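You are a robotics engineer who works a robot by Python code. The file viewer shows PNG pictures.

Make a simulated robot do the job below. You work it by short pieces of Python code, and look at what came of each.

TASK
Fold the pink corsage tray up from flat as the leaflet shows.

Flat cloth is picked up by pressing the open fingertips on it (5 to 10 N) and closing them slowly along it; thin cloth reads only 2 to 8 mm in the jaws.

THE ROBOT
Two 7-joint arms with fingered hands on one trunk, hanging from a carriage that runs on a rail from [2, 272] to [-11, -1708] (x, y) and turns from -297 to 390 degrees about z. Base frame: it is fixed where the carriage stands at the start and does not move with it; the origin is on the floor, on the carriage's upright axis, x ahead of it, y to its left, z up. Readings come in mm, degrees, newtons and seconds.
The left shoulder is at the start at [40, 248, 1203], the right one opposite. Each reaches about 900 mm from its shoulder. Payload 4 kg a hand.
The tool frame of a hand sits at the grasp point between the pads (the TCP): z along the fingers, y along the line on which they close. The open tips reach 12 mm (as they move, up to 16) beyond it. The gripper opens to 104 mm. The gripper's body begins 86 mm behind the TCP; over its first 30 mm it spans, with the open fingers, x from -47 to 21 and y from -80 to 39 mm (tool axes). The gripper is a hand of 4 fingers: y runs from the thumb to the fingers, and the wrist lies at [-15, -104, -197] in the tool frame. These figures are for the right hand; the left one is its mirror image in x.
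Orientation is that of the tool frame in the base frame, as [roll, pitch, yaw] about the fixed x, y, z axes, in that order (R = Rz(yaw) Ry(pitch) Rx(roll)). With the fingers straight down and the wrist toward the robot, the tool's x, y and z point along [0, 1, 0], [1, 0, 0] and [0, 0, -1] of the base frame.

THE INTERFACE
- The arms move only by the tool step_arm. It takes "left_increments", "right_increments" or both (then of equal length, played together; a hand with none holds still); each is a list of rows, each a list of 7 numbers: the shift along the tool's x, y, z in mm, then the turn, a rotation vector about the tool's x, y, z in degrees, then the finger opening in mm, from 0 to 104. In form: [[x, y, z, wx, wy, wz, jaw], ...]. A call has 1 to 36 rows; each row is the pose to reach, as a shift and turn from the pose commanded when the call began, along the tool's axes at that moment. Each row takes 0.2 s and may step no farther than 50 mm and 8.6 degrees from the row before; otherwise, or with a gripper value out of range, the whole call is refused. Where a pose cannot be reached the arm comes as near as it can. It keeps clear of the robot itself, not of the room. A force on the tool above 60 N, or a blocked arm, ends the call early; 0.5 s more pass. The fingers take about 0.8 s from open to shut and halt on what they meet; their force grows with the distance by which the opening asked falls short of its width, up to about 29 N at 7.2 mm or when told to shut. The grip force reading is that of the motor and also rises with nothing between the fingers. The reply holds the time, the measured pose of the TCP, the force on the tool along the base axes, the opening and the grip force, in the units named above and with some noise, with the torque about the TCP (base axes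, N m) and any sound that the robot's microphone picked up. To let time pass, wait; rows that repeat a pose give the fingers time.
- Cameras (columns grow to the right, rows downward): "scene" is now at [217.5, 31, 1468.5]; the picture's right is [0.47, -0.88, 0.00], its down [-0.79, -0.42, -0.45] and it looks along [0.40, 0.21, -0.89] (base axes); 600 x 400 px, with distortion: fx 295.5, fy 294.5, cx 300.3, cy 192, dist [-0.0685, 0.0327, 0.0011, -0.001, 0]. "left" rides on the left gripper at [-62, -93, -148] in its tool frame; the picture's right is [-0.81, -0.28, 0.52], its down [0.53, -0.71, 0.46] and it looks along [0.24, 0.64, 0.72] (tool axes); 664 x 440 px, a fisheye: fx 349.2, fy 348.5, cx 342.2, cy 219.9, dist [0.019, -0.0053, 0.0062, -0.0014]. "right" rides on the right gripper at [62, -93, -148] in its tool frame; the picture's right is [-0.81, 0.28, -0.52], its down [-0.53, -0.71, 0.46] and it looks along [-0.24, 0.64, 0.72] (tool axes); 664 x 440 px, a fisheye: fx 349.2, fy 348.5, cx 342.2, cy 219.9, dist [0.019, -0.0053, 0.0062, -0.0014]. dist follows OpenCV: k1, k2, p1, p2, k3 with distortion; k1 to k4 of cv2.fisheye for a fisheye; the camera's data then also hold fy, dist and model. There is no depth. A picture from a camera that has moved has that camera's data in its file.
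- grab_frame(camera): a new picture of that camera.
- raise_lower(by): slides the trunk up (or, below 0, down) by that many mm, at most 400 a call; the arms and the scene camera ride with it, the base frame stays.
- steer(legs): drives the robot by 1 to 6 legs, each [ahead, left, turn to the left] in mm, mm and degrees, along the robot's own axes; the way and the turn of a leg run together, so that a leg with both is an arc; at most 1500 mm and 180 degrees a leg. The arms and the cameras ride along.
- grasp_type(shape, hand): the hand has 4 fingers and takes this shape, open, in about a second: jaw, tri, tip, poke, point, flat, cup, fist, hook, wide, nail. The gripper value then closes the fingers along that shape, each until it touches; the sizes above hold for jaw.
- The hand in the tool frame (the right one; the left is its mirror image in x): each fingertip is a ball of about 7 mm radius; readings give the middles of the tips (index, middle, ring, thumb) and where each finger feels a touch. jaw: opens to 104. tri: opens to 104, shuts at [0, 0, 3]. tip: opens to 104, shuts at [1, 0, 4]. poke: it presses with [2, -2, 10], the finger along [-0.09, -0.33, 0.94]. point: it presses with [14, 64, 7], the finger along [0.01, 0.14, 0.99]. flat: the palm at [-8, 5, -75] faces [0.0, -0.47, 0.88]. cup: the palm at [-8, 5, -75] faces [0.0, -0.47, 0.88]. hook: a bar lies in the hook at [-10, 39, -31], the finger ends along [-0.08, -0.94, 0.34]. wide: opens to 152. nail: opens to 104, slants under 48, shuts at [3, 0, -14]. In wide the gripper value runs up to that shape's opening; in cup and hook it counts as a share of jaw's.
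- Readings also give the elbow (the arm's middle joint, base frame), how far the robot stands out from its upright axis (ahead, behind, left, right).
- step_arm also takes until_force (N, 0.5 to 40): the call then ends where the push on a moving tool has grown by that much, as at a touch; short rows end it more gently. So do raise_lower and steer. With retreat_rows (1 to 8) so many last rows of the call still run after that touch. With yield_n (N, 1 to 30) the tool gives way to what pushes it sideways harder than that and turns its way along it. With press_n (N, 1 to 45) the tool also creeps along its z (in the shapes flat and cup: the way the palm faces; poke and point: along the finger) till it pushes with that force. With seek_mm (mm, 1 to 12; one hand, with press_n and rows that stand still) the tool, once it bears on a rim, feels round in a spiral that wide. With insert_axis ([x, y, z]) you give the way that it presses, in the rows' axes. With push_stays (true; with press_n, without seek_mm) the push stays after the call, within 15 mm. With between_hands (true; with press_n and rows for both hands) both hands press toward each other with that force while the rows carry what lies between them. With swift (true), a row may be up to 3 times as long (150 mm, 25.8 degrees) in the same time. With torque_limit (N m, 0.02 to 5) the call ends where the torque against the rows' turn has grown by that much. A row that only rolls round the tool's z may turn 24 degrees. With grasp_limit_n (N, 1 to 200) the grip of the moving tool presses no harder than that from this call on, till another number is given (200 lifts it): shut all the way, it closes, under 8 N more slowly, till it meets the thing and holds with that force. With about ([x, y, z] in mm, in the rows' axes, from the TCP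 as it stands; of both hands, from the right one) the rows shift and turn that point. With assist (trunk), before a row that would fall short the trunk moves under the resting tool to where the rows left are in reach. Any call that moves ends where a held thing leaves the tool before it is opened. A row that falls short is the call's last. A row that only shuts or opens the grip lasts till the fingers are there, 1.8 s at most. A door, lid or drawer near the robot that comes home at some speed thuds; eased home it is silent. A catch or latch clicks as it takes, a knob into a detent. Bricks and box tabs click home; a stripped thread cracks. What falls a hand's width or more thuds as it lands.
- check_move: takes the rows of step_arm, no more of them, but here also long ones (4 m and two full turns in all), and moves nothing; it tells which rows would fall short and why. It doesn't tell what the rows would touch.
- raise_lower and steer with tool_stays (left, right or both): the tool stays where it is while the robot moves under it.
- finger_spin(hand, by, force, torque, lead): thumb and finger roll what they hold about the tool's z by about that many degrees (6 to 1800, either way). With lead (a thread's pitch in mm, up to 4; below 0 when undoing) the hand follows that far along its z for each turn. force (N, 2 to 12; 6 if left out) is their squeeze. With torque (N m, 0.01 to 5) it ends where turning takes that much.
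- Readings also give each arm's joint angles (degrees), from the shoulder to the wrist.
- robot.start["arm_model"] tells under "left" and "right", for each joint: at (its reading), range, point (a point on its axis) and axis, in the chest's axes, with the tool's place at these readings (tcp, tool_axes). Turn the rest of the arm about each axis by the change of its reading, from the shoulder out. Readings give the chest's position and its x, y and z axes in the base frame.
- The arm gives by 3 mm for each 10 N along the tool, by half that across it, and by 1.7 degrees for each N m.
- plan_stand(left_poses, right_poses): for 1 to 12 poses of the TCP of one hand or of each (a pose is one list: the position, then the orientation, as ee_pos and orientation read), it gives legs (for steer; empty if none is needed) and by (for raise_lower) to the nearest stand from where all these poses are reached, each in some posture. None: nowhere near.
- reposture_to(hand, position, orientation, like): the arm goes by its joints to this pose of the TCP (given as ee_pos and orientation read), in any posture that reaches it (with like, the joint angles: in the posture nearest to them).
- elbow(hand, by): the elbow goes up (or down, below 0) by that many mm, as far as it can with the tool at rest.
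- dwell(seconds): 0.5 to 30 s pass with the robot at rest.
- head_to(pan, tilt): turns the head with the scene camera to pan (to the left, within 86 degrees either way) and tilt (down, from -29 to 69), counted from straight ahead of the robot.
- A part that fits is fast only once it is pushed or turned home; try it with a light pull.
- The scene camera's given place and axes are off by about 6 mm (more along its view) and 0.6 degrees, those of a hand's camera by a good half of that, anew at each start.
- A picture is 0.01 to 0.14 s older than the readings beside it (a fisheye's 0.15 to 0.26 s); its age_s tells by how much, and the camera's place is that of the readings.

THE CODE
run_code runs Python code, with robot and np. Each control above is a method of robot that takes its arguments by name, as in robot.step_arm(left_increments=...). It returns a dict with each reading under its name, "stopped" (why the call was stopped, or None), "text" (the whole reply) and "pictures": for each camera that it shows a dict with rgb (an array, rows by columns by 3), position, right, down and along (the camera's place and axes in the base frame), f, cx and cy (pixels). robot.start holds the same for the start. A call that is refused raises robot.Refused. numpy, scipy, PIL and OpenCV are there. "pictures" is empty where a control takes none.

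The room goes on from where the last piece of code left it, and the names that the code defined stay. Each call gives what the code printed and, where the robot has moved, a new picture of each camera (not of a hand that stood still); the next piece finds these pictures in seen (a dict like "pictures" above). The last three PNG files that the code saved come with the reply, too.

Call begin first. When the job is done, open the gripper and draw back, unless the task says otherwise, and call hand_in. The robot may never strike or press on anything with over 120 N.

Request:
begin()

```text
The code runs in /workdir/runs/start0.
time_s: 0.0
left_ee_pos: [558.2, 303.6, 1154.7]
left_orientation: [-179.9, 0.0, 89.9]
left_wrist_force: [0.6, 0.0, -0.2]
left_ft_torque: [0.01, -0.02, 0.05]
left_gripper_width: 103.6
left_grip_force: 0.0
left_shape: jaw
left_fingertips: [[-5.7, 58.1, 2.9], [10.9, 58.8, 3.6], [27.8, 59.8, 0.3], [-0.6, -58.6, 1.4]]
left_joint angles: [62.2, 50.6, -29.6, 108.3, 56.7, -101.8, 33.5]
left_elbow: [249.2, 488.2, 1124.5]
right_ee_pos: [584.0, -258.7, 1174.4]
right_orientation: [179.9, 0.0, 90.0]
right_wrist_force: [-0.4, 0.5, 0.0]
right_ft_torque: [0.02, 0.01, 0.0]
right_gripper_width: 103.7
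right_grip_force: 0.1
right_shape: jaw
right_fingertips: [[5.3, 58.0, 2.0], [-11.7, 59.2, 3.9], [-27.9, 59.0, -0.2], [0.1, -59.1, 1.7]]
right_joint angles: [83.6, 51.8, -55.2, 102.7, -115.0, 93.7, -138.0]
right_elbow: [259.7, -487.6, 1196.4]
trunk travel left (down, up): [-325.0, 438.0]
robot x, y, heading: [-1.6, -1.5, 0.1]
stands out: [659.0, 94.0, 573.0, 569.0]
chest position: [-0.1, 0.1, 1203.6]
chest axes: [[1.0, 0.0, 0.0], [0.0, 1.0, 0.0], [0.0, 0.0, 1.0]]
head pan, tilt: [28.3, 63.3]
at 0 s; pictures: scene, right, left
```

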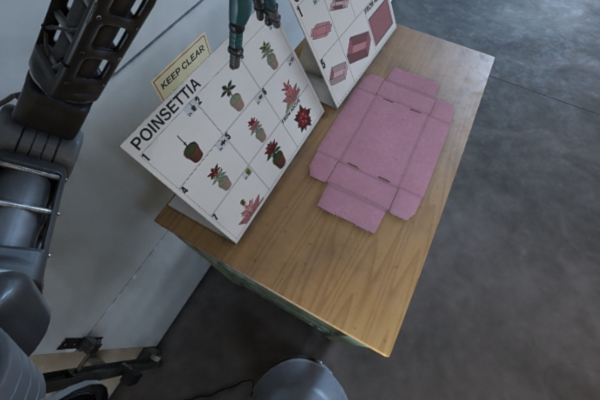

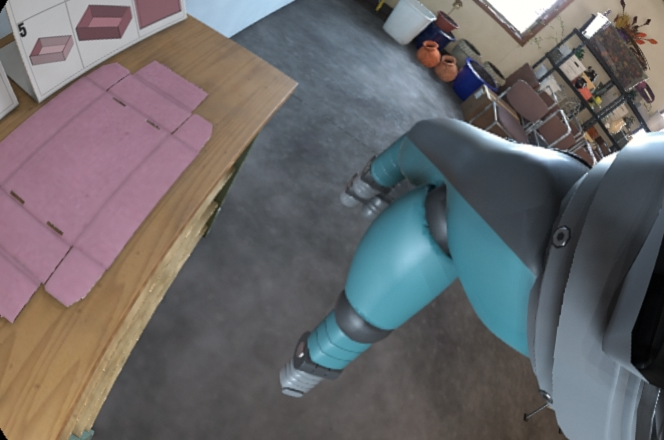

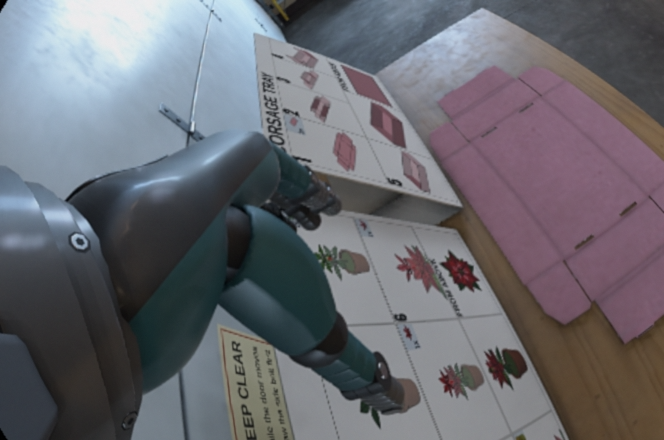

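```python
import numpy as np, cv2, json
from PIL import Image
print(robot.start.keys())
for k,v in robot.start['pictures'].items():
    print(k,{a:b for a,b in v.items() if a!='rgb'})
print(robot.start['arm_model'])
r=robot.head_to(pan=20,tilt=45)
print(r['text'])
```

```text
dict_keys(['stopped', 'text', 'time_s', 'left_ee_pos', 'left_orientation', 'left_wrist_force', 'left_ft_torque', 'left_gripper_width', 'left_grip_force', 'left_shape', 'left_fingertips', 'left_joint angles', 'left_elbow', 'right_ee_pos', 'right_orientation', 'right_wrist_force', 'right_ft_torque', 'right_gripper_width', 'right_grip_force', 'right_shape', 'right_fingertips', 'right_joint angles', 'right_elbow', 'trunk travel left (down, up)', 'robot x, y, heading', 'stands out', 'chest position', 'chest axes', 'head pan, tilt', 'pictures', 'arm_model'])
scene {'position': array([ 217.5,   31. , 1468.5]), 'right': array([ 0.4744, -0.8803,  0.    ]), 'down': array([-0.7867, -0.4239, -0.4489]), 'along': array([ 0.3951,  0.2129, -0.8936]), 'f': 295.5, 'cx': 300.3, 'cy': 192.0, 'fy': 294.5, 'dist': array([-0.0685,  0.0327,  0.0011, -0.001 ,  0.    ]), 'model': 'radial', 'age_s': 0.035}
right {'position': array([ 490.1, -196.2, 1322.6]), 'right': array([ 0.2745, -0.8103,  0.5177]), 'down': array([-0.7137, -0.5325, -0.455 ]), 'along': array([ 0.6444, -0.2447, -0.7245]), 'f': 349.2, 'cx': 342.2, 'cy': 219.9, 'fy': 348.5, 'dist': array([ 0.019 , -0.0053,  0.0062, -0.0014]), 'model': 'fisheye', 'age_s': 0.18}
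left {'position': array([ 467.4,  242.7, 1302.7]), 'right': array([-0.2739, -0.8106, -0.5176]), 'down': array([-0.714 ,  0.5319, -0.4552]), 'along': array([ 0.6443,  0.2449, -0.7245]), 'f': 349.2, 'cx': 342.2, 'cy': 219.9, 'fy': 348.5, 'dist': array([ 0.019 , -0.0053,  0.0062, -0.0014]), 'model': 'fisheye', 'age_s': 0.224}
{'left': {'at': [62.22, 50.62, -29.57, 108.27, 56.74, -101.79, 33.47], 'range': [[-66.0, 170.0], [-23.0, 147.0], [-147.0, 147.0], [2.0, 144.0], [-164.0, 164.0], [-115.0, 115.0], [-172.0, 172.0]], 'point': [[40.0, 176.5, 0.0], [40.0, 248.3, 0.0], [94.6, 323.5, -28.8], [245.0, 489.4, -77.7], [328.1, 448.3, -7.0], [454.6, 319.3, 149.4], [487.7, 319.3, 105.5]], 'axis': [[0.0, -1.0, 0.0], [0.466, 0.0, 0.8848], [-0.5614, -0.7729, 0.2957], [0.3648, -0.5518, -0.75], [-0.5294, 0.5397, -0.6546], [-0.4404, -0.8343, -0.3317], [-0.6017, 0.0001, 0.7987]], 'slides': [False, False, False, False, False, False, False], 'tcp': [559.1, 304.3, -47.8], 'tool_axes': [[-0.0001, 1.0, -0.0002], [1.0, 0.0001, -0.0001], [-0.0001, -0.0002, -1.0]]}, 'right': {'at': [83.55, 51.78, -55.22, 102.7, -114.97, 93.7, -137.96], 'range': [[-66.0, 170.0], [-23.0, 147.0], [-147.0, 147.0], [2.0, 144.0], [-164.0, 164.0], [-115.0, 115.0], [-172.0, 172.0]], 'point': [[40.0, -176.5, 0.0], [40.0, -248.3, 0.0], [99.8, -324.7, -6.7], [261.2, -487.6, -7.3], [346.6, -432.5, 49.9], [478.8, -272.8, 168.8], [511.8, -272.7, 124.9]], 'axis': [[0.0, -1.0, 0.0], [-0.1123, 0.0, -0.9937], [0.6147, -0.7857, -0.0695], [-0.353, -0.3529, 0.8665], [0.553, 0.6684, 0.4975], [-0.5351, 0.7425, -0.4029], [0.6017, 0.0003, -0.7987]], 'slides': [False, False, False, False, False, False, False], 'tcp': [583.2, -257.7, -28.5], 'tool_axes': [[-0.0004, 1.0, 0.0001], [1.0, 0.0004, -0.0002], [-0.0002, 0.0001, -1.0]]}}
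time_s: 1.2
left_ee_pos: [558.2, 303.6, 1154.7]
left_orientation: [-179.9, 0.0, 89.9]
left_wrist_force: [-0.1, 0.4, 0.9]
left_ft_torque: [-0.01, -0.04, 0.03]
left_gripper_width: 103.6
left_grip_force: 0.2
left_shape: jaw
left_fingertips: [[-5.7, 58.1, 2.9], [10.9, 58.8, 3.6], [27.8, 59.8, 0.3], [-0.6, -58.6, 1.4]]
left_joint angles: [62.2, 50.6, -29.6, 108.3, 56.7, -101.8, 33.5]
left_elbow: [249.2, 488.2, 1124.5]
right_ee_pos: [584.0, -258.7, 1174.4]
right_orientation: [179.9, 0.0, 90.0]
right_wrist_force: [0.1, 0.3, 0.1]
right_ft_torque: [-0.02, 0.02, -0.01]
right_gripper_width: 103.7
right_grip_force: 0.0
right_shape: jaw
right_fingertips: [[5.3, 58.0, 2.0], [-11.7, 59.2, 3.9], [-27.9, 59.0, -0.2], [0.1, -59.1, 1.7]]
right_joint angles: [83.6, 51.8, -55.2, 102.7, -115.0, 93.7, -138.0]
right_elbow: [259.7, -487.6, 1196.4]
trunk travel left (down, up): [-325.0, 438.0]
robot x, y, heading: [-1.6, -1.5, 0.1]
stands out: [659.0, 94.0, 573.0, 569.0]
chest position: [-0.1, 0.1, 1203.6]
chest axes: [[1.0, 0.0, 0.0], [0.0, 1.0, 0.0], [0.0, 0.0, 1.0]]
head pan, tilt: [19.9, 45.0]
at 1 s; pictures: scene
```

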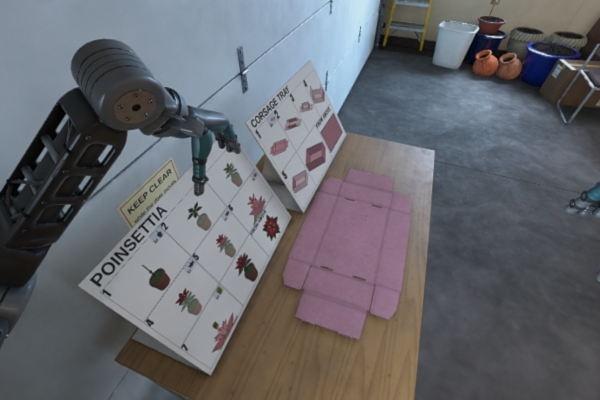

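```python
from scipy.spatial.transform import Rotation as Rot
def K(p): return np.array([[p['f'],0,p['cx']],[0,p.get('fy',p['f']),p['cy']],[0,0,1.]])
def Rc(p): return np.array([p['right'],p['down'],p['along']],float).T
def ray(p,uv):
    uv=np.array(uv,float).reshape(-1,1,2)
    if p['model']=='fisheye': n=cv2.fisheye.undistortPoints(uv,K(p),np.array(p['dist'],float))
    else: n=cv2.undistortPoints(uv,K(p),np.array(p['dist'],float))
    n=n.reshape(-1,2); d=np.c_[n,np.ones(len(n))]@Rc(p).T
    return d/np.linalg.norm(d,axis=1,keepdims=True)
def proj(p,X):
    X=np.array(X,float).reshape(-1,3); c=(X-p['position'])@Rc(p)
    if p['model']=='fisheye':
        r=np.hypot(c[:,0],c[:,1])+1e-12; th=np.arctan2(r,c[:,2]); k=p['dist']
        td=th*(1+k[0]*th**2+k[1]*th**4+k[2]*th**6+k[3]*th**8)
        return np.c_[p['f']*td*c[:,0]/r+p['cx'],p['fy']*td*c[:,1]/r+p['cy']]
    u,_=cv2.projectPoints(c.reshape(-1,1,3),np.zeros(3),np.zeros(3),K(p),np.array(p['dist'],float))
    return u.reshape(-1,2)
def onz(p,uv,z):
    d=ray(p,uv); t=(z-p['position'][2])/d[:,2]; return p['position']+d*t[:,None]
def tri(obs):
    A=np.zeros((3,3));b=np.zeros(3)
    for p,uv in obs:
        d=ray(p,uv)[0];M=np.eye(3)-np.outer(d,d);A+=M;b+=M@p['position']
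    X=np.linalg.solve(A,b)
    return X,[float(np.linalg.norm(np.cross(X-p['position'],ray(p,uv)[0]))) for p,uv in obs]
def crop(p,box,s,name):
    im=Image.fromarray(np.array(p['rgb']).astype(np.uint8)).crop(box); im=im.resize((im.width*s,im.height*s),Image.BICUBIC); im.save(name)
np.set_printoptions(precision=1,suppress=True)
S0=robot.start['pictures']; S1=seen['scene']
crop(S0['scene'],(280,40,480,250),5,'a.png')
crop(S0['right'],(0,30,240,340),4,'b.png')
crop(S0['left'],(400,40,664,360),4,'c.png')
```

```text
at 1 s; pictures: a.png, b.png, c.png
```

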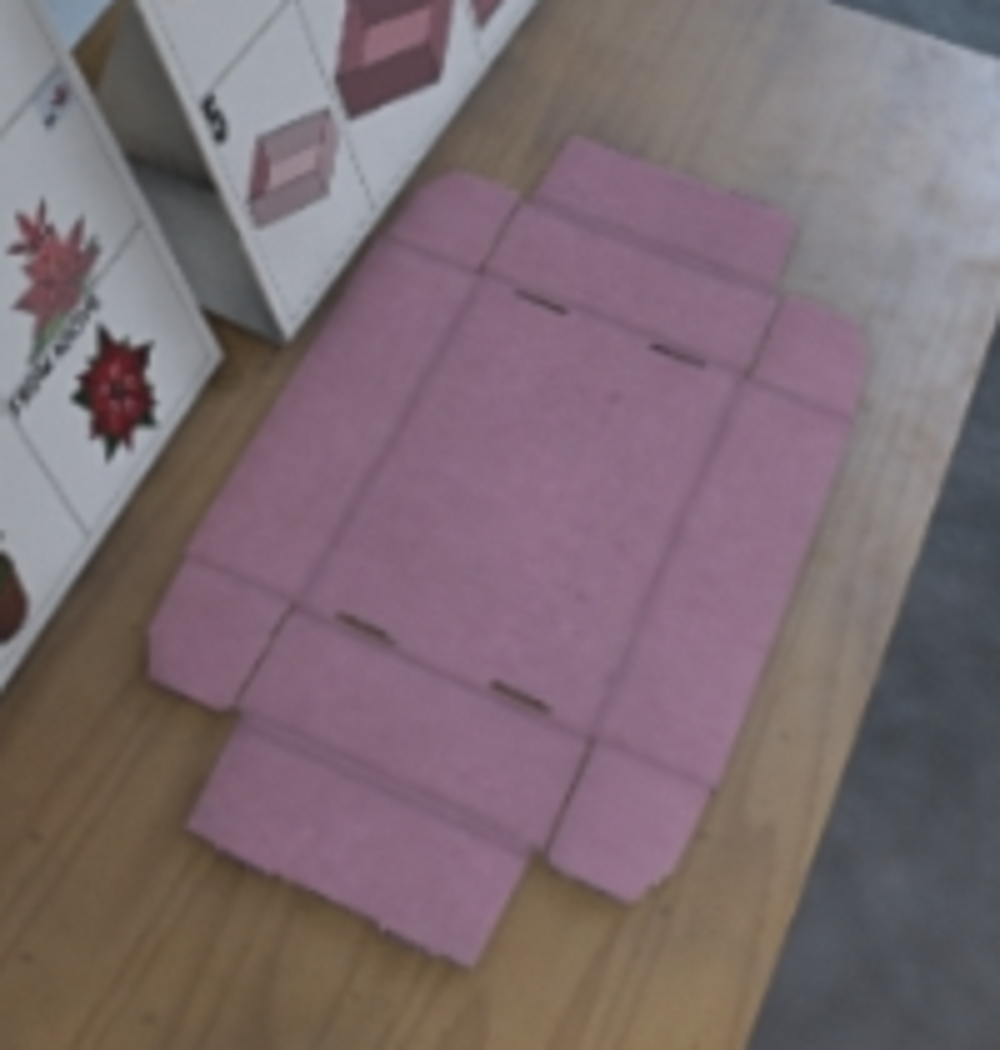

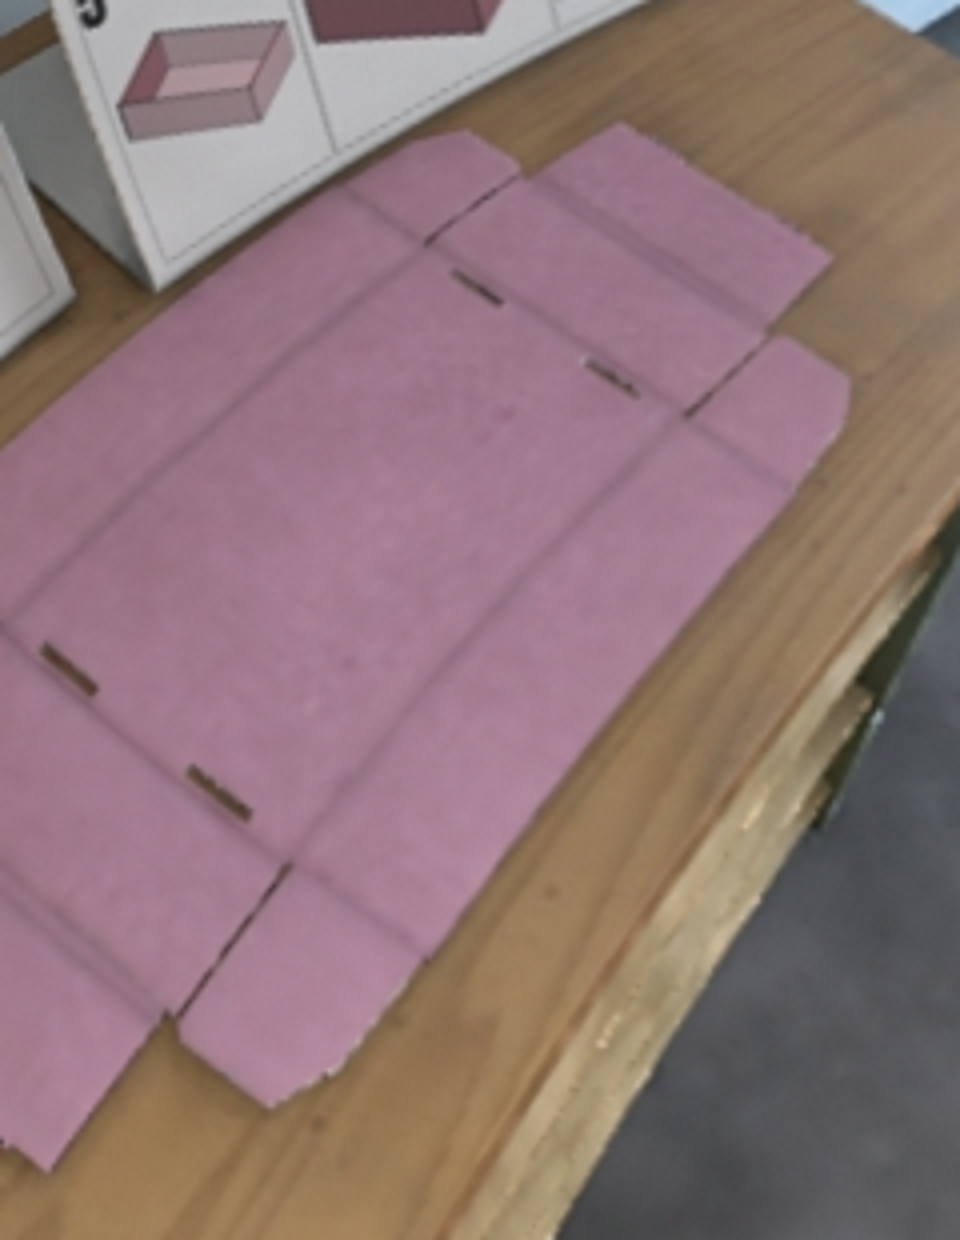

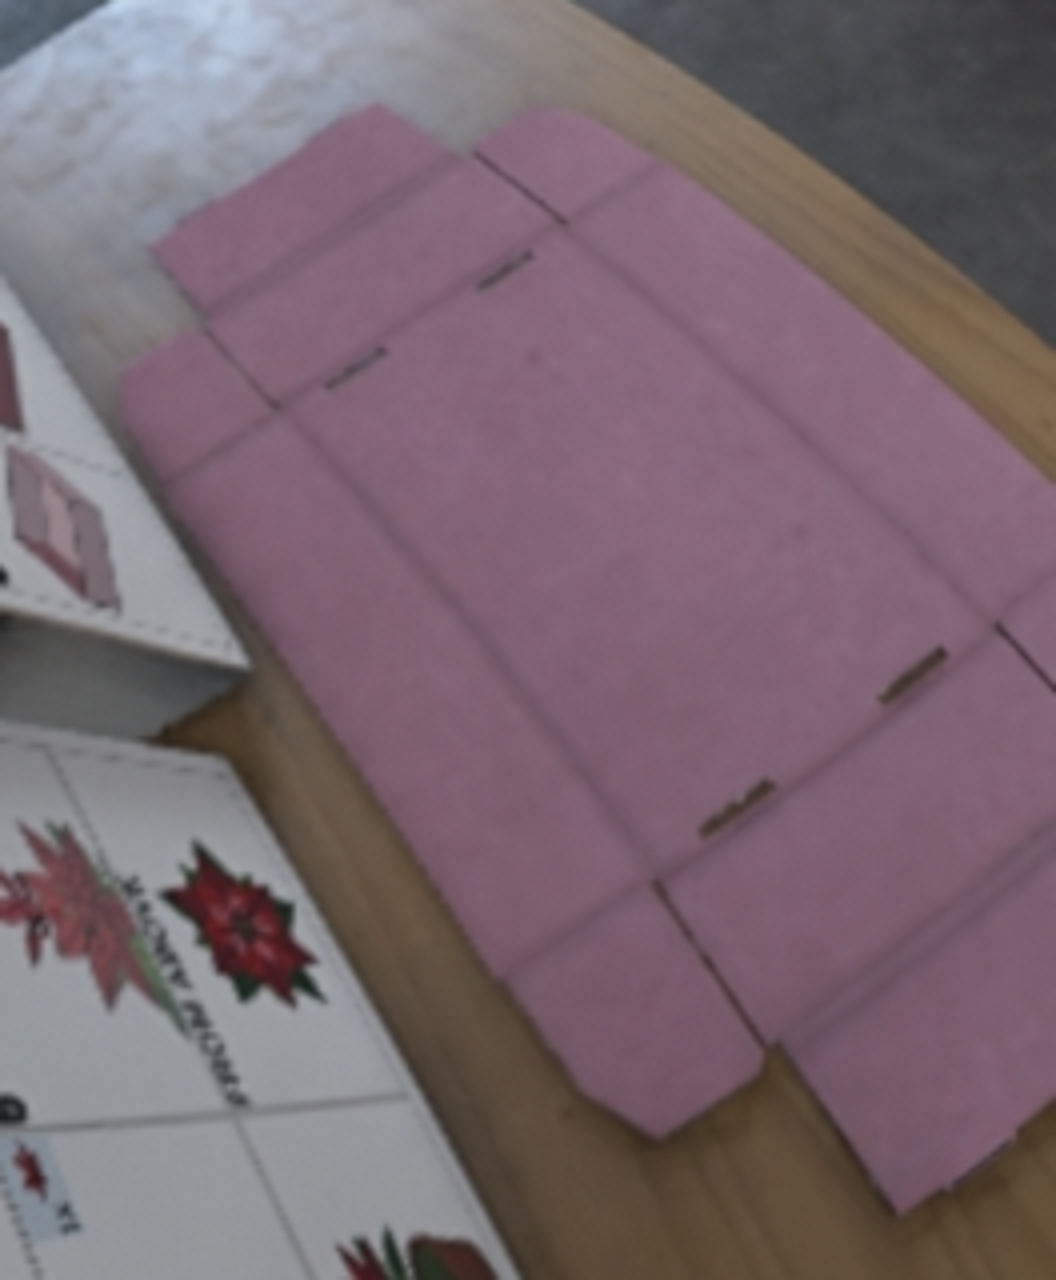

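```python
def A(u,v): return (280+u/5-0.4,40+v/5-0.4)
def B(u,v): return (u/4-0.38,30+v/4-0.38)
def C(u,v): return (400+u/4-0.38,40+v/4-0.38)
pts={'farL':(A(482,272),B(427,243),C(279,408)),'farR':(A(748,375),B(687,416),C(567,223)),'nearR':(A(592,738),B(290,865),C(997,624)),
'farflapL':(A(577,135),B(620,122),C(150,247)),'farflapR':(A(800,215),B(832,258),C(378,102))}
for k,(a,b,c) in pts.items():
    print(k,*tri([(S0['scene'],a),(S0['right'],b),(S0['left'],c)]))
print(tri([(S0['scene'],A(295,604)),(S0['left'],C(655,880))]))
print(tri([(S0['scene'],A(188,827)),(S0['left'],C(900,1215))]))
print(tri([(S0['scene'],A(472,968)),(S0['right'],B(50,1172))]))
print(tri([(S0['scene'],(494,57)),(S0['right'],(298,84)),(S0['left'],(483,9))]))
```

```text
farL [853.8 135.5 860.9] [3.58975657165792, 1.4288089846199086, 2.331190702110106]
farR [851.  -18.7 863.7] [3.579696876657495, 0.34128487851315853, 3.317887677269276]
nearR [603.2 -18.8 861.3] [2.0350921220172467, 1.2907553295397627, 3.2593515479535657]
farflapL [983.2 127.2 862.2] [5.602000087470978, 2.313420548767038, 3.426030310708366]
farflapR [980.7  -9.9 864.2] [5.759539542999918, 2.3865798718590057, 3.4704622106328227]
(array([602.1, 135.7, 863.5]), [3.0070464577765095, 3.0070464577763873])
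(array([471.4, 128.4, 864. ]), [3.3067313606475666, 3.3067313606474693])
(array([474.9, -11.6, 859.4]), [0.5896537077560089, 0.5896537077560833])
(array([1187.2, -132.2,  857.3]), [5.754643248556883, 2.841554848507322, 2.927434348718891])
at 1 s; pictures: none, as the robot has not moved
```

```python
def topdown(p,z,x0,x1,y0,y1,s,name=None,grid=50):
    # picture: up = +x, left = +y
    xs=np.arange(x1,x0,-1/s); ys=np.arange(y1,y0,-1/s)
    X,Y=np.meshgrid(xs,ys,indexing='ij'); P=np.c_[X.ravel(),Y.ravel(),np.full(X.size,z)]
    uv=proj(p,P).astype(np.float32).reshape(X.shape+(2,))
    im=cv2.remap(np.array(p['rgb']).astype(np.uint8),uv[...,0],uv[...,1],cv2.INTER_CUBIC)
    if grid:
        for x in np.arange(np.ceil(x0/grid)*grid,x1,grid):
            r=int((x1-x)*s); im[r:r+1,::3]=(255,255,0); cv2.putText(im,str(int(x)),(2,r-2),0,0.4,(255,255,255),1)
        for y in np.arange(np.ceil(y0/grid)*grid,y1,grid):
            c=int((y1-y)*s); im[::3,c:c+1]=(255,255,0); cv2.putText(im,str(int(y)),(c+2,12),0,0.4,(255,255,255),1)
    if name: Image.fromarray(im).save(name)
    return im
topdown(S0['scene'],861,200,1300,-250,550,1,'a.png')
topdown(S0['right'],861,400,1100,-200,300,1.6,'b.png')
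topdown(S0['left'],861,400,1100,-200,300,1.6,'c.png');
```

```text
at 1 s; pictures: a.png, b.png, c.png
```

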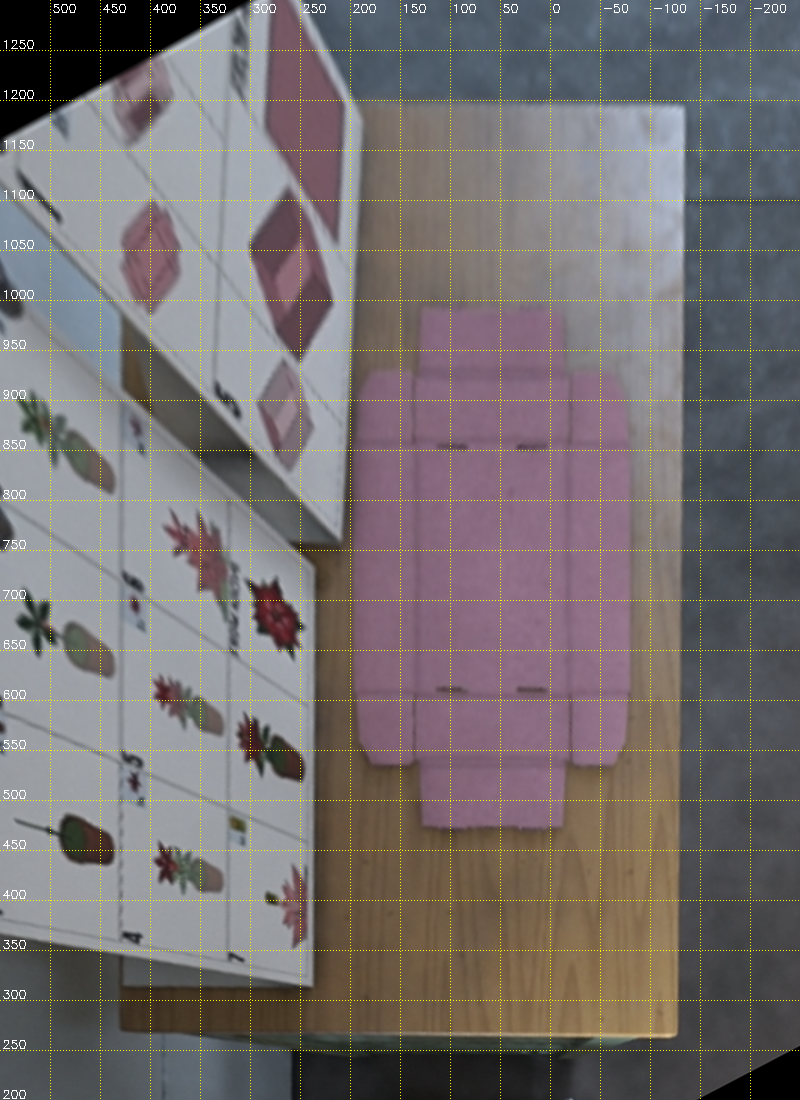

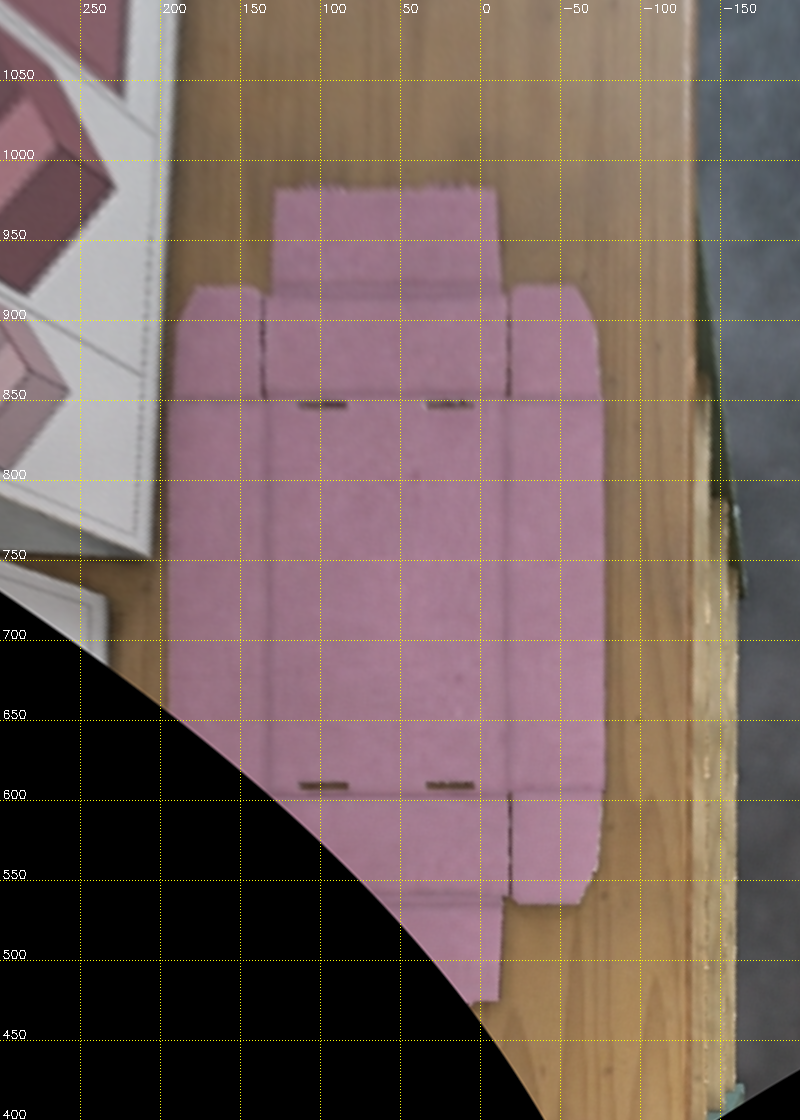

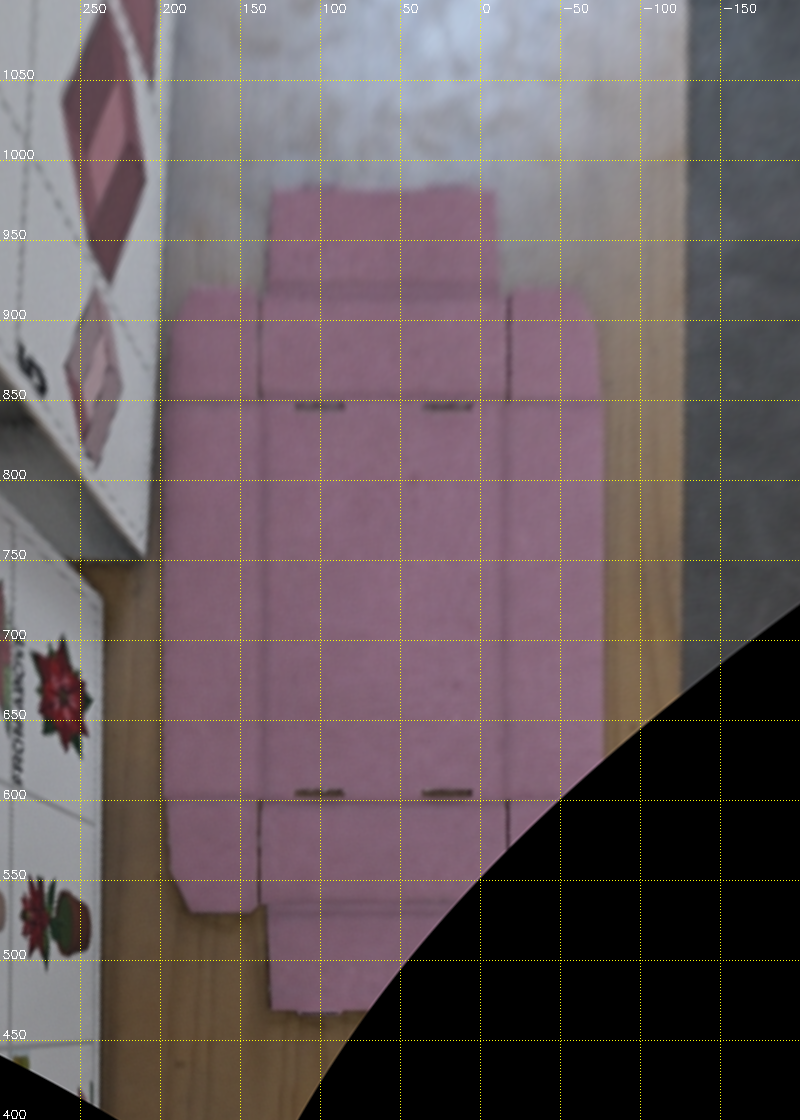

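```python
last=robot.dwell(seconds=0.5)
def Rof(o): return Rot.from_euler('xyz',o,degrees=True).as_matrix()
def eul(R): return Rot.from_matrix(R).as_euler('xyz',degrees=True)
def pose(h,r=None):
    r=r or last; return np.array(r[h+'_ee_pos'],float),Rof(r[h+'_orientation'])
JAW={'left':104,'right':104}
def rows_to(p0,R0,wps,jaw,step=40,astep=8):
    rows=[];p,R=p0,R0
    for w in wps:
        p1,R1=np.array(w[0],float),w[1]
        j=w[2] if len(w)>2 else jaw
        rv=Rot.from_matrix(R.T@R1).as_rotvec()
        n=max(1,int(np.ceil(max(np.linalg.norm(p1-p)/step,np.degrees(np.linalg.norm(rv))/astep))))
        for i in range(1,n+1):
            pi=p+(p1-p)*i/n;Ri=R@Rot.from_rotvec(rv*i/n).as_matrix()
            rows.append([*map(float,R0.T@(pi-p0)),*map(float,Rot.from_matrix(R0.T@Ri).as_rotvec(degrees=True)),float(j)])
        p,R=p1,R1
    return rows
def show(r,hs=('left','right')):
    if r['stopped']: print('STOP:',r['stopped'])
    for h in hs:
        print(h,r[h+'_ee_pos'],r[h+'_orientation'],'F',r[h+'_wrist_force'],'w',r[h+'_gripper_width'],'g',r[h+'_grip_force'],'el',r[h+'_elbow'])
    known=('time_s','left_','right_','trunk travel','robot x','stands out','chest','head pan')
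    for l in r['text'].split('\n'):
        if not l.startswith(known) or 'touch' in l: print('  >',l)
CAM={'right':(np.array([62,-93,-148.]),np.array([[-0.81,0.28,-0.52],[-0.53,-0.71,0.46],[-0.24,0.64,0.72]]).T),
     'left':(np.array([-62,-93,-148.]),np.array([[-0.81,-0.28,0.52],[0.53,-0.71,0.46],[0.24,0.64,0.72]]).T)}
def Rz(a): return Rot.from_euler('z',a,degrees=True).as_matrix()
def Ry(a): return Rot.from_euler('y',a,degrees=True).as_matrix()
def Rx(a): return Rot.from_euler('x',a,degrees=True).as_matrix()
RD=np.array([[0,1,0],[1,0,0],[0,0,-1.]]).T
def simcam(h,p,R):
    c=dict(S0[h]); c['position']=p+R@CAM[h][0]; M=R@CAM[h][1]; c['right'],c['down'],c['along']=M.T; return c
# leaflet corners
print(tri([(S1,(247,124)),(S0['left'],(270,178))]))
print(tri([(S1,(310,62)),(S0['left'],(254,34))]))
print(tri([(S1,(78,285)),(S0['scene'],(121,146))]))
LC=np.array([[755,210,862],[1180,190,862],[1180,320,1120],[760,340,1120]])
for yaw in (40,60,80):
  for pos in ([820,0,1100],[860,20,1080]):
    R=Rz(yaw)@RD; c=simcam('right',np.array(pos),R); print(yaw,pos,c['position'],proj(c,LC).ravel())
```

```text
(array([ 863.6,  416.6, 1033.5]), [9.61906860333709, 9.619068603337125])
(array([1195.8,  340.8, 1109.6]), [1.0411628589829036, 1.041162858982725])
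(array([ 314.9,  387.2, 1115.2]), [0.6905778488280349, 0.6905778488279497])
40 [820, 0, 1100] [ 708.9  -12.3 1248. ] [118.5 200.1 373.3 168.9 427.8  12.7 135.6 -65.9]
40 [860, 20, 1080] [ 748.9    7.7 1228. ] [ 88.5 213.2 369.7 174.5 428.6   4.8  96.5 -81.7]
60 [820, 0, 1100] [ 719.8  -49.5 1248. ] [174.3 182.9 423.3 227.9 504.2  84.4 249.5 -49.6]
60 [860, 20, 1080] [ 759.8  -29.5 1228. ] [143.1 183.4 417.8 231.1 505.   75.3 218.7 -72.6]
80 [820, 0, 1100] [ 742.8  -80.8 1248. ] [230.  184.6 458.  297.1 565.9 167.5 346.4 -11.1]
80 [860, 20, 1080] [ 782.8  -60.8 1228. ] [201.  174.6 451.2 297.5 567.2 156.7 322.3 -38.6]
at 2 s; pictures: scene
```

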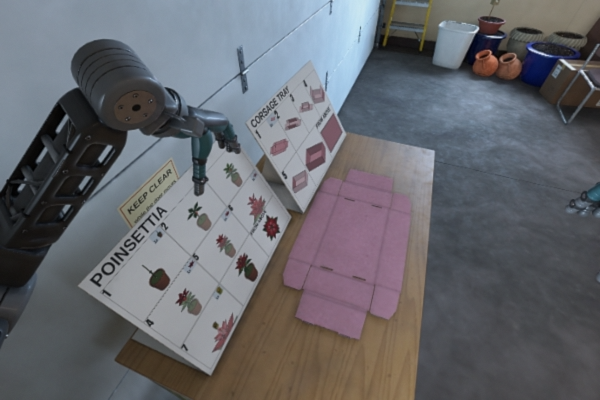

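```python
LC=np.array([[755,210,862],[1180,190,862],[1190,335,1112],[765,355,1112]])
res=[]
rng=np.random.default_rng(0)
for i in range(20000):
    a,b,c_=rng.uniform(-20,80),rng.uniform(-60,10),rng.uniform(-30,60)
    R=Rz(a)@Ry(b)@Rx(c_)@RD
    pos=np.array([rng.uniform(750,1000),rng.uniform(-100,120),rng.uniform(1000,1200)])
    w=pos+R@np.array([-15,-104,-197])
    if np.linalg.norm(w-np.array([40,-248,1203]))>700: continue
    uv=proj(simcam('right',pos,R),LC)
    if uv.min()<5 or uv[:,0].max()>370 or uv[:,1].max()>435: continue
    res.append((cv2.contourArea(uv.astype(np.float32)),a,b,c_,pos,uv))
res.sort(key=lambda t:-t[0])
for t in res[:8]: print(np.array(t[:4]),t[4],t[5].ravel())
m=robot.start['arm_model']['right'];P=np.array(m['point']);print(np.linalg.norm(P[3]-P[1]),np.linalg.norm(P[5]-P[3]),np.array(m['tool_axes'])@(P[5]-m['tcp']))
```

```text
[76182.2    11.1   -26.5    24.2] [ 834.    96.1 1030.6] [120.8 430.6 341.7 250.9 301.6  77.9   5.1  64.6]
[74365.8    25.4   -32.7     4.1] [ 850.1   96.  1086.4] [ 39.4 413.8 295.3 298.5 310.  123.1  31.6  32.1]
[73402.4    31.2   -53.1    13.1] [ 846.6  101.4 1018.2] [ 35.6 409.5 337.2 367.  331.4 192.2 107.1  39.7]
[65008.3    31.1   -40.1     9.7] [ 862.    37.1 1097.3] [ 13.7 389.  287.9 330.8 294.5 161.8  36.5  71.3]
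[64796.5     8.1   -18.8    17.8] [ 790.1  117.1 1049.5] [166.8 399.2 340.1 213.3 311.3  46.3  36.1  58.8]
[64482.4    57.4   -55.1    -5.4] [ 840.8   73.5 1100. ] [  7.1 394.8 304.5 432.8 335.7 267.  125.1 110.1]
[64482.1    18.6   -31.4     8.4] [ 831.8   67.1 1105.8] [ 51.2 411.7 278.6 283.8 278.3 115.9   6.8  69.9]
[63265.6     9.9   -11.     15.7] [ 787.3  103.2 1071.5] [165.8 369.9 343.5 187.3 318.3  21.2  31.7  70.2]
325.95585590690035 352.8455894580518 [ -15.  -104.4 -197.3]
at 2 s; pictures: none, as the robot has not moved
```

```python
def go(h,wps,jaw=None,step=40,astep=8,check=False,quiet=False,**kw):
    global last
    if jaw is not None: JAW[h]=jaw
    p0,R0=pose(h)
    rows=rows_to(p0,R0,wps,JAW[h],step,astep)
    if check:
        print(robot.check_move(**{h+'_increments':rows})['text']); return
    last=robot.step_arm(**{h+'_increments':rows},**kw)
    if not quiet: show(last,(h,))
    return last
R=Rz(26)@Ry(-34)@Rx(5)@RD
go('right',[([845,85,1090],R)],check=True)
```

```text
right hand would fall short: row 11 (row 11: joint 7 at its end (1 is at the shoulder); short by 8.0 mm and 1.0 degrees; another posture of the arm reaches the last pose; with assist the robot looks for a place from which the rows are in reach)
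right fingertips at the last pose, as now bent (base frame): [[886.0, 113.0, 1120.0], [895.0, 99.0, 1118.0], [901.0, 83.0, 1120.0], [801.0, 65.0, 1055.0]]
at 2 s; pictures: scene
```

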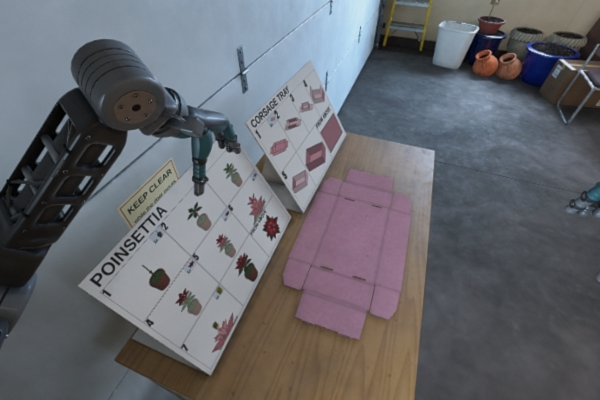

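```python
AM=robot.start['arm_model']
def rod(a,t):
    Kx=np.array([[0,-a[2],a[1]],[a[2],0,-a[0]],[-a[1],a[0],0]]);return np.eye(3)+np.sin(t)*Kx+(1-np.cos(t))*Kx@Kx
_M={h:dict(at=np.array(AM[h]['at']),P=np.array(AM[h]['point']),A=np.array(AM[h]['axis'])/np.linalg.norm(AM[h]['axis'],axis=1,keepdims=True),rng=np.array(AM[h]['range']),tcp=np.array(AM[h]['tcp']),T=np.array(AM[h]['tool_axes']).T) for h in AM}
def chest(r=None):
    r=r or last; return np.array(r['chest position'],float),np.array(r['chest axes'],float).T
def fk(h,q,ch=None):
    m=_M[h];c,Cr=ch or chest();R=Cr.copy();t=c.copy();pts=[];ax=[]
    for i in range(7):
        pts.append(R@m['P'][i]+t);ax.append(R@m['A'][i])
        Ri=rod(m['A'][i],np.radians(q[i]-m['at'][i]))
        t=t+R@(m['P'][i]-Ri@m['P'][i]);R=R@Ri
    return R@m['tcp']+t,R@m['T'],np.array(pts),np.array(ax)
def ik(h,p,R,q0,ch=None,it=60,qpref=None):
    m=_M[h];q=np.array(q0,float)
    for k in range(it):
        pp,RR,pts,ax=fk(h,q,ch)
        e=np.r_[p-pp,200*Rot.from_matrix(R@RR.T).as_rotvec()]
        if np.linalg.norm(e)<0.3: break
        J=np.r_[np.cross(ax,pp-pts).T,200*ax.T]
        w=np.ones(7)
        for _ in range(2):
            Jw=J*w
            dq=w*(Jw.T@np.linalg.solve(Jw@Jw.T+100*np.eye(6),e))
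            w=np.where(((q<=m['rng'][:,0]+2.01)&(dq<0))|((q>=m['rng'][:,1]-2.01)&(dq>0)),0,w)
        dq=np.degrees(dq);dq*=min(1,20/(np.abs(dq).max()+1e-9))
        q=np.clip(q+dq,m['rng'][:,0]+2,m['rng'][:,1]-2)
    return q,np.linalg.norm(e)
for h in AM: print(fk(h,last[h+'_joint angles'])[0],pose(h)[0])
p,R0=pose('right')
q,e=ik('right',p,R0,[83.6,51.8,-55.2,102.7,65,-93.7,42]);print(q,e)
print(ik('right',np.array([845,85,1090.]),R,q))
last=robot.reposture_to(hand='right',position=[584,-258,1174],orientation=[180,0,90],like=list(map(float,q)))
show(last);print(last['right_joint angles'])
go('right',[([845,85,1090],R)],check=True)
```

```text
[ 559.   304.2 1155.5] [ 558.2  303.6 1154.7]
[ 583.2 -257.9 1175.7] [ 584.  -258.7 1174.4]
[ 83.4  51.9 -55.2 102.7  64.9 -93.5  41.9] 0.005129039137957523
(array([ 86. , -14.2, -57.2,  10.4,  74.8, -21.9, -15.4]), np.float64(0.5165113741415861))
left [558.2, 303.6, 1154.6] [-179.9, 0.0, 89.9] F [-0.2, 0.1, 1.1] w 103.6 g 0.0 el [246.4, 488.1, 1123.4]
right [584.5, -256.9, 1173.1] [-179.9, -0.1, 89.9] F [-0.4, 0.3, -0.5] w 103.7 g 0.2 el [257.9, -492.9, 1206.1]
[87.4, 53.1, -60.2, 102.3, 67.5, -91.5, 43.0]
every row is in reach
right fingertips at the last pose, as now bent (base frame): [[886.0, 112.0, 1121.0], [895.0, 97.0, 1120.0], [902.0, 82.0, 1122.0], [801.0, 63.0, 1056.0]]
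at 7 s; pictures: scene
```

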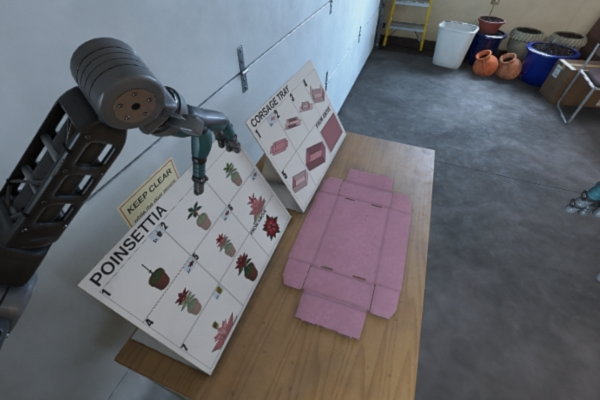

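```python
go('right',[([845,85,1090],R)])
def grab(cam,n=1):
    ims=[]
    for i in range(n):
        g=robot.grab_frame(camera=cam); p=g['pictures'][cam]; ims.append(np.array(p['rgb'],float))
    p=dict(p); p['rgb']=np.mean(ims,0).round().astype(np.uint8); return p
LP=grab('right',4)
def planeview(p,o,u,v,W,H,s,name):
    a,b=np.meshgrid(np.arange(0,W,1/s),np.arange(0,H,1/s))
    P=np.array(o)+a.reshape(-1,1)*u+b.reshape(-1,1)*v
    uv=proj(p,P).astype(np.float32).reshape(a.shape+(2,))
    im=cv2.remap(p['rgb'],uv[...,0],uv[...,1],cv2.INTER_CUBIC);Image.fromarray(im).save(name);return im
u=LC[1]-LC[0];u=u/np.linalg.norm(u);v=LC[0]-LC[3];v=v-u*(u@v);v=v/np.linalg.norm(v)
planeview(LP,LC[3]-20*u-20*v,u,v,470,330,3,'a.png');
```

```text
right [844.6, 82.6, 1090.0] [146.0, -4.3, 118.8] F [-1.1, 0.3, -0.1] w 103.7 g 0.1 el [348.2, -151.0, 1193.8]
  > right joints allow a turn about the tool's z of: [0.0, 0.0]
at 10 s; pictures: scene, right, a.png
```

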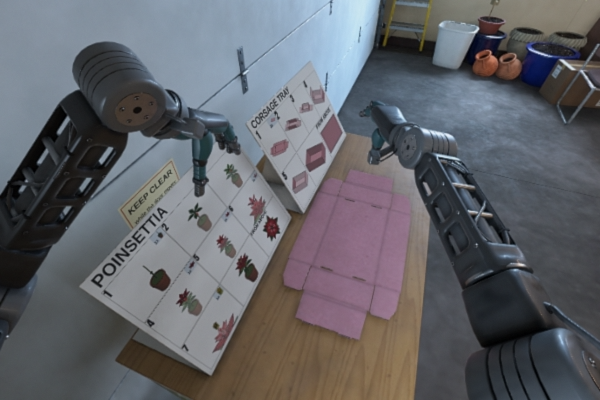

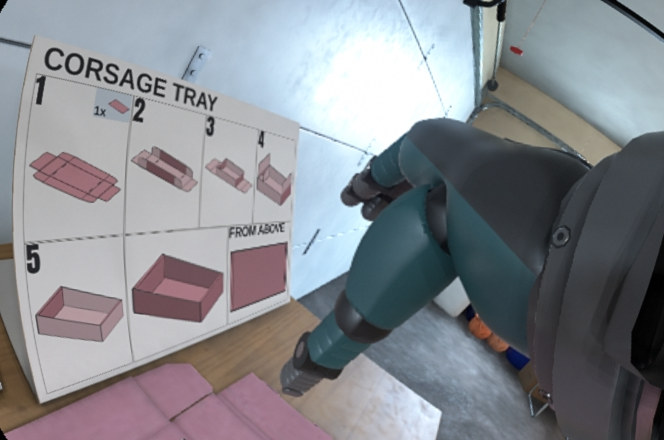

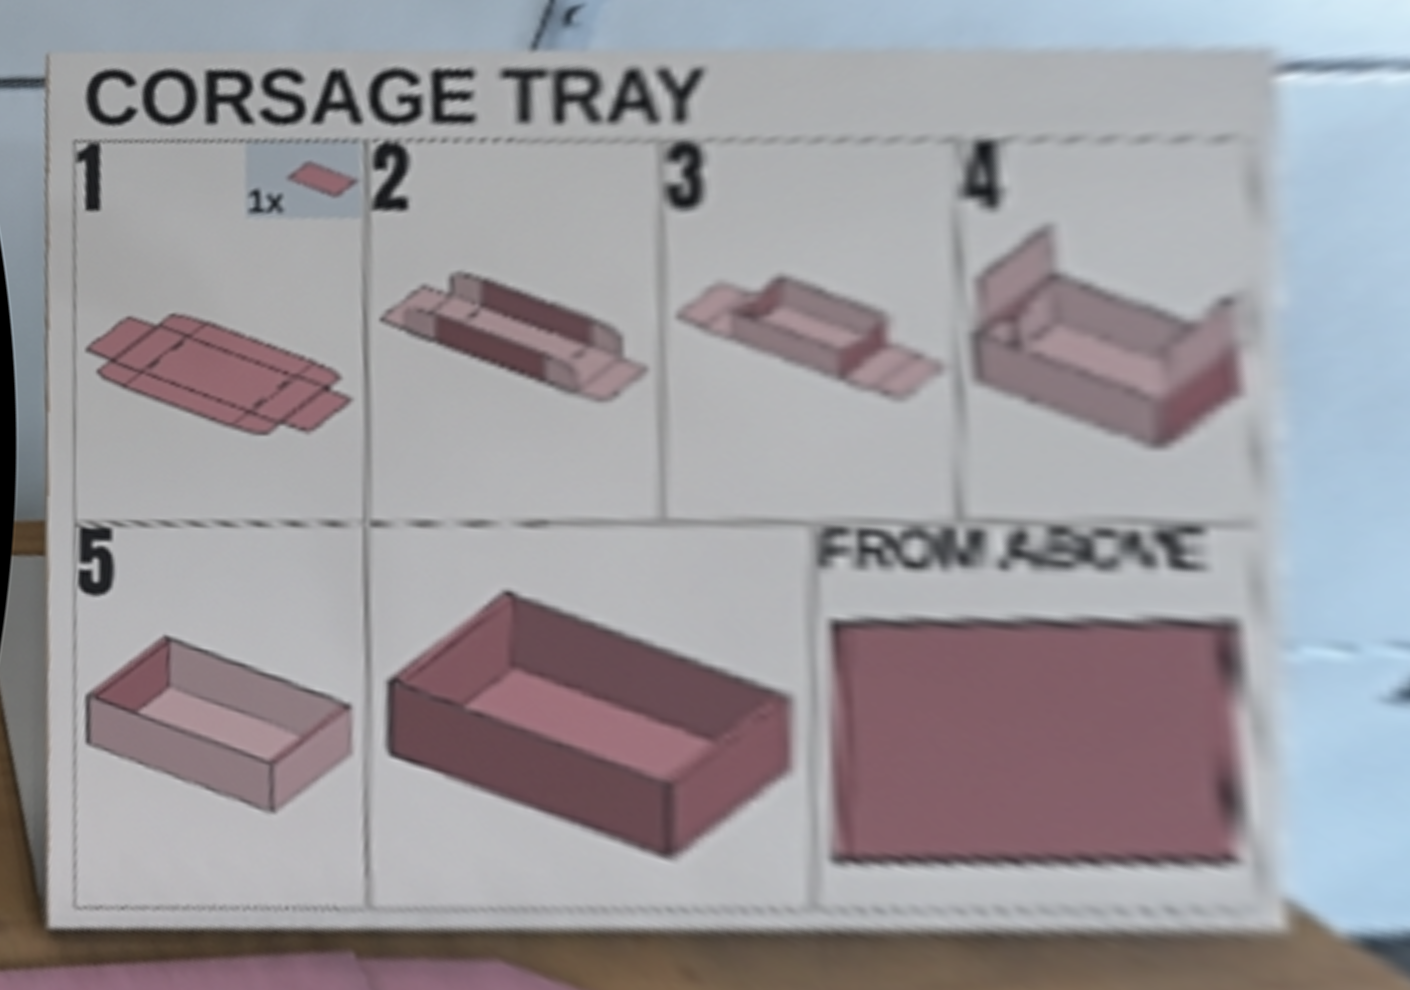

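```python
go('right',[([560,-200,1150],RD)])
last=robot.steer(legs=[[0,-150,0]]); show(last); print(last['robot x, y, heading'])
go('left',[([500,90,1150],RD)])
last=robot.steer(legs=[[0,0,15]]); show(last); print(last['robot x, y, heading'])
last=robot.head_to(pan=0,tilt=58)
print(last['text'])
```

```text
right [556.9, -199.2, 1150.7] [179.7, 0.3, 90.2] F [0.0, 0.6, -0.4] w 103.7 g 0.1 el [261.1, -486.5, 1232.7]
  > right joints allow a turn about the tool's z of: [140.0, -170.0]
left [558.1, 150.1, 1154.6] [-179.9, 0.0, 89.9] F [0.7, 0.4, 1.5] w 103.6 g 0.1 el [240.5, 333.8, 1128.0]
right [555.7, -352.1, 1148.0] [179.8, 0.3, 90.1] F [-0.1, 0.0, 0.0] w 103.7 g 0.0 el [258.6, -639.6, 1227.2]
[-4.2, -153.2, -0.1]
left [498.7, 90.6, 1149.0] [180.0, 0.0, 89.9] F [-0.1, 0.3, -0.3] w 103.7 g 0.0 el [237.0, 345.1, 1141.9]
  > left joints allow a turn about the tool's z of: [200.0, -140.0]
left [420.4, 209.4, 1151.0] [180.0, 0.0, 104.6] F [0.5, 0.3, 0.2] w 103.7 g 0.0 el [101.9, 388.4, 1141.0]
right [588.0, -204.9, 1150.0] [179.7, 0.2, 104.7] F [0.4, 0.4, 0.2] w 103.7 g 0.0 el [374.9, -561.1, 1233.1]
[-3.8, -152.8, 14.6]
time_s: 25.0
left_ee_pos: [420.3, 209.3, 1151.0]
left_orientation: [180.0, 0.0, 104.7]
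left_wrist_force: [-0.5, 0.4, 1.7]
left_ft_torque: [-0.01, -0.01, -0.01]
left_gripper_width: 103.7
left_grip_force: 0.1
left_shape: jaw
left_fingertips: [[-5.7, 58.1, 2.9], [10.9, 58.8, 3.6], [27.8, 59.8, 0.3], [-0.6, -58.6, 1.4]]
left_joint angles: [64.4, 53.6, -35.9, 122.1, 61.0, -103.9, 48.1]
left_elbow: [101.9, 388.4, 1141.0]
right_ee_pos: [588.1, -205.0, 1149.9]
right_orientation: [179.7, 0.2, 104.7]
right_wrist_force: [-0.1, -0.5, -1.4]
right_ft_torque: [0.0, 0.0, 0.03]
right_gripper_width: 103.7
right_grip_force: 0.0
right_shape: jaw
right_fingertips: [[5.3, 58.0, 2.0], [-11.7, 59.2, 3.9], [-27.5, 60.2, 0.5], [0.1, -59.1, 1.7]]
right_joint angles: [93.9, 52.2, -72.7, 110.6, 68.1, -88.0, 55.5]
right_elbow: [374.9, -561.1, 1233.1]
trunk travel left (down, up): [-330.0, 433.0]
robot x, y, heading: [-3.8, -152.8, 14.7]
stands out: [633.0, 94.0, 581.0, 562.0]
chest position: [-0.9, -153.3, 1206.7]
chest axes: [[0.9675, 0.2531, 0.0], [-0.2531, 0.9675, 0.0], [0.0, 0.0, 1.0]]
head pan, tilt: [0.0, 57.9]
at 25 s; pictures: scene, right, left
```

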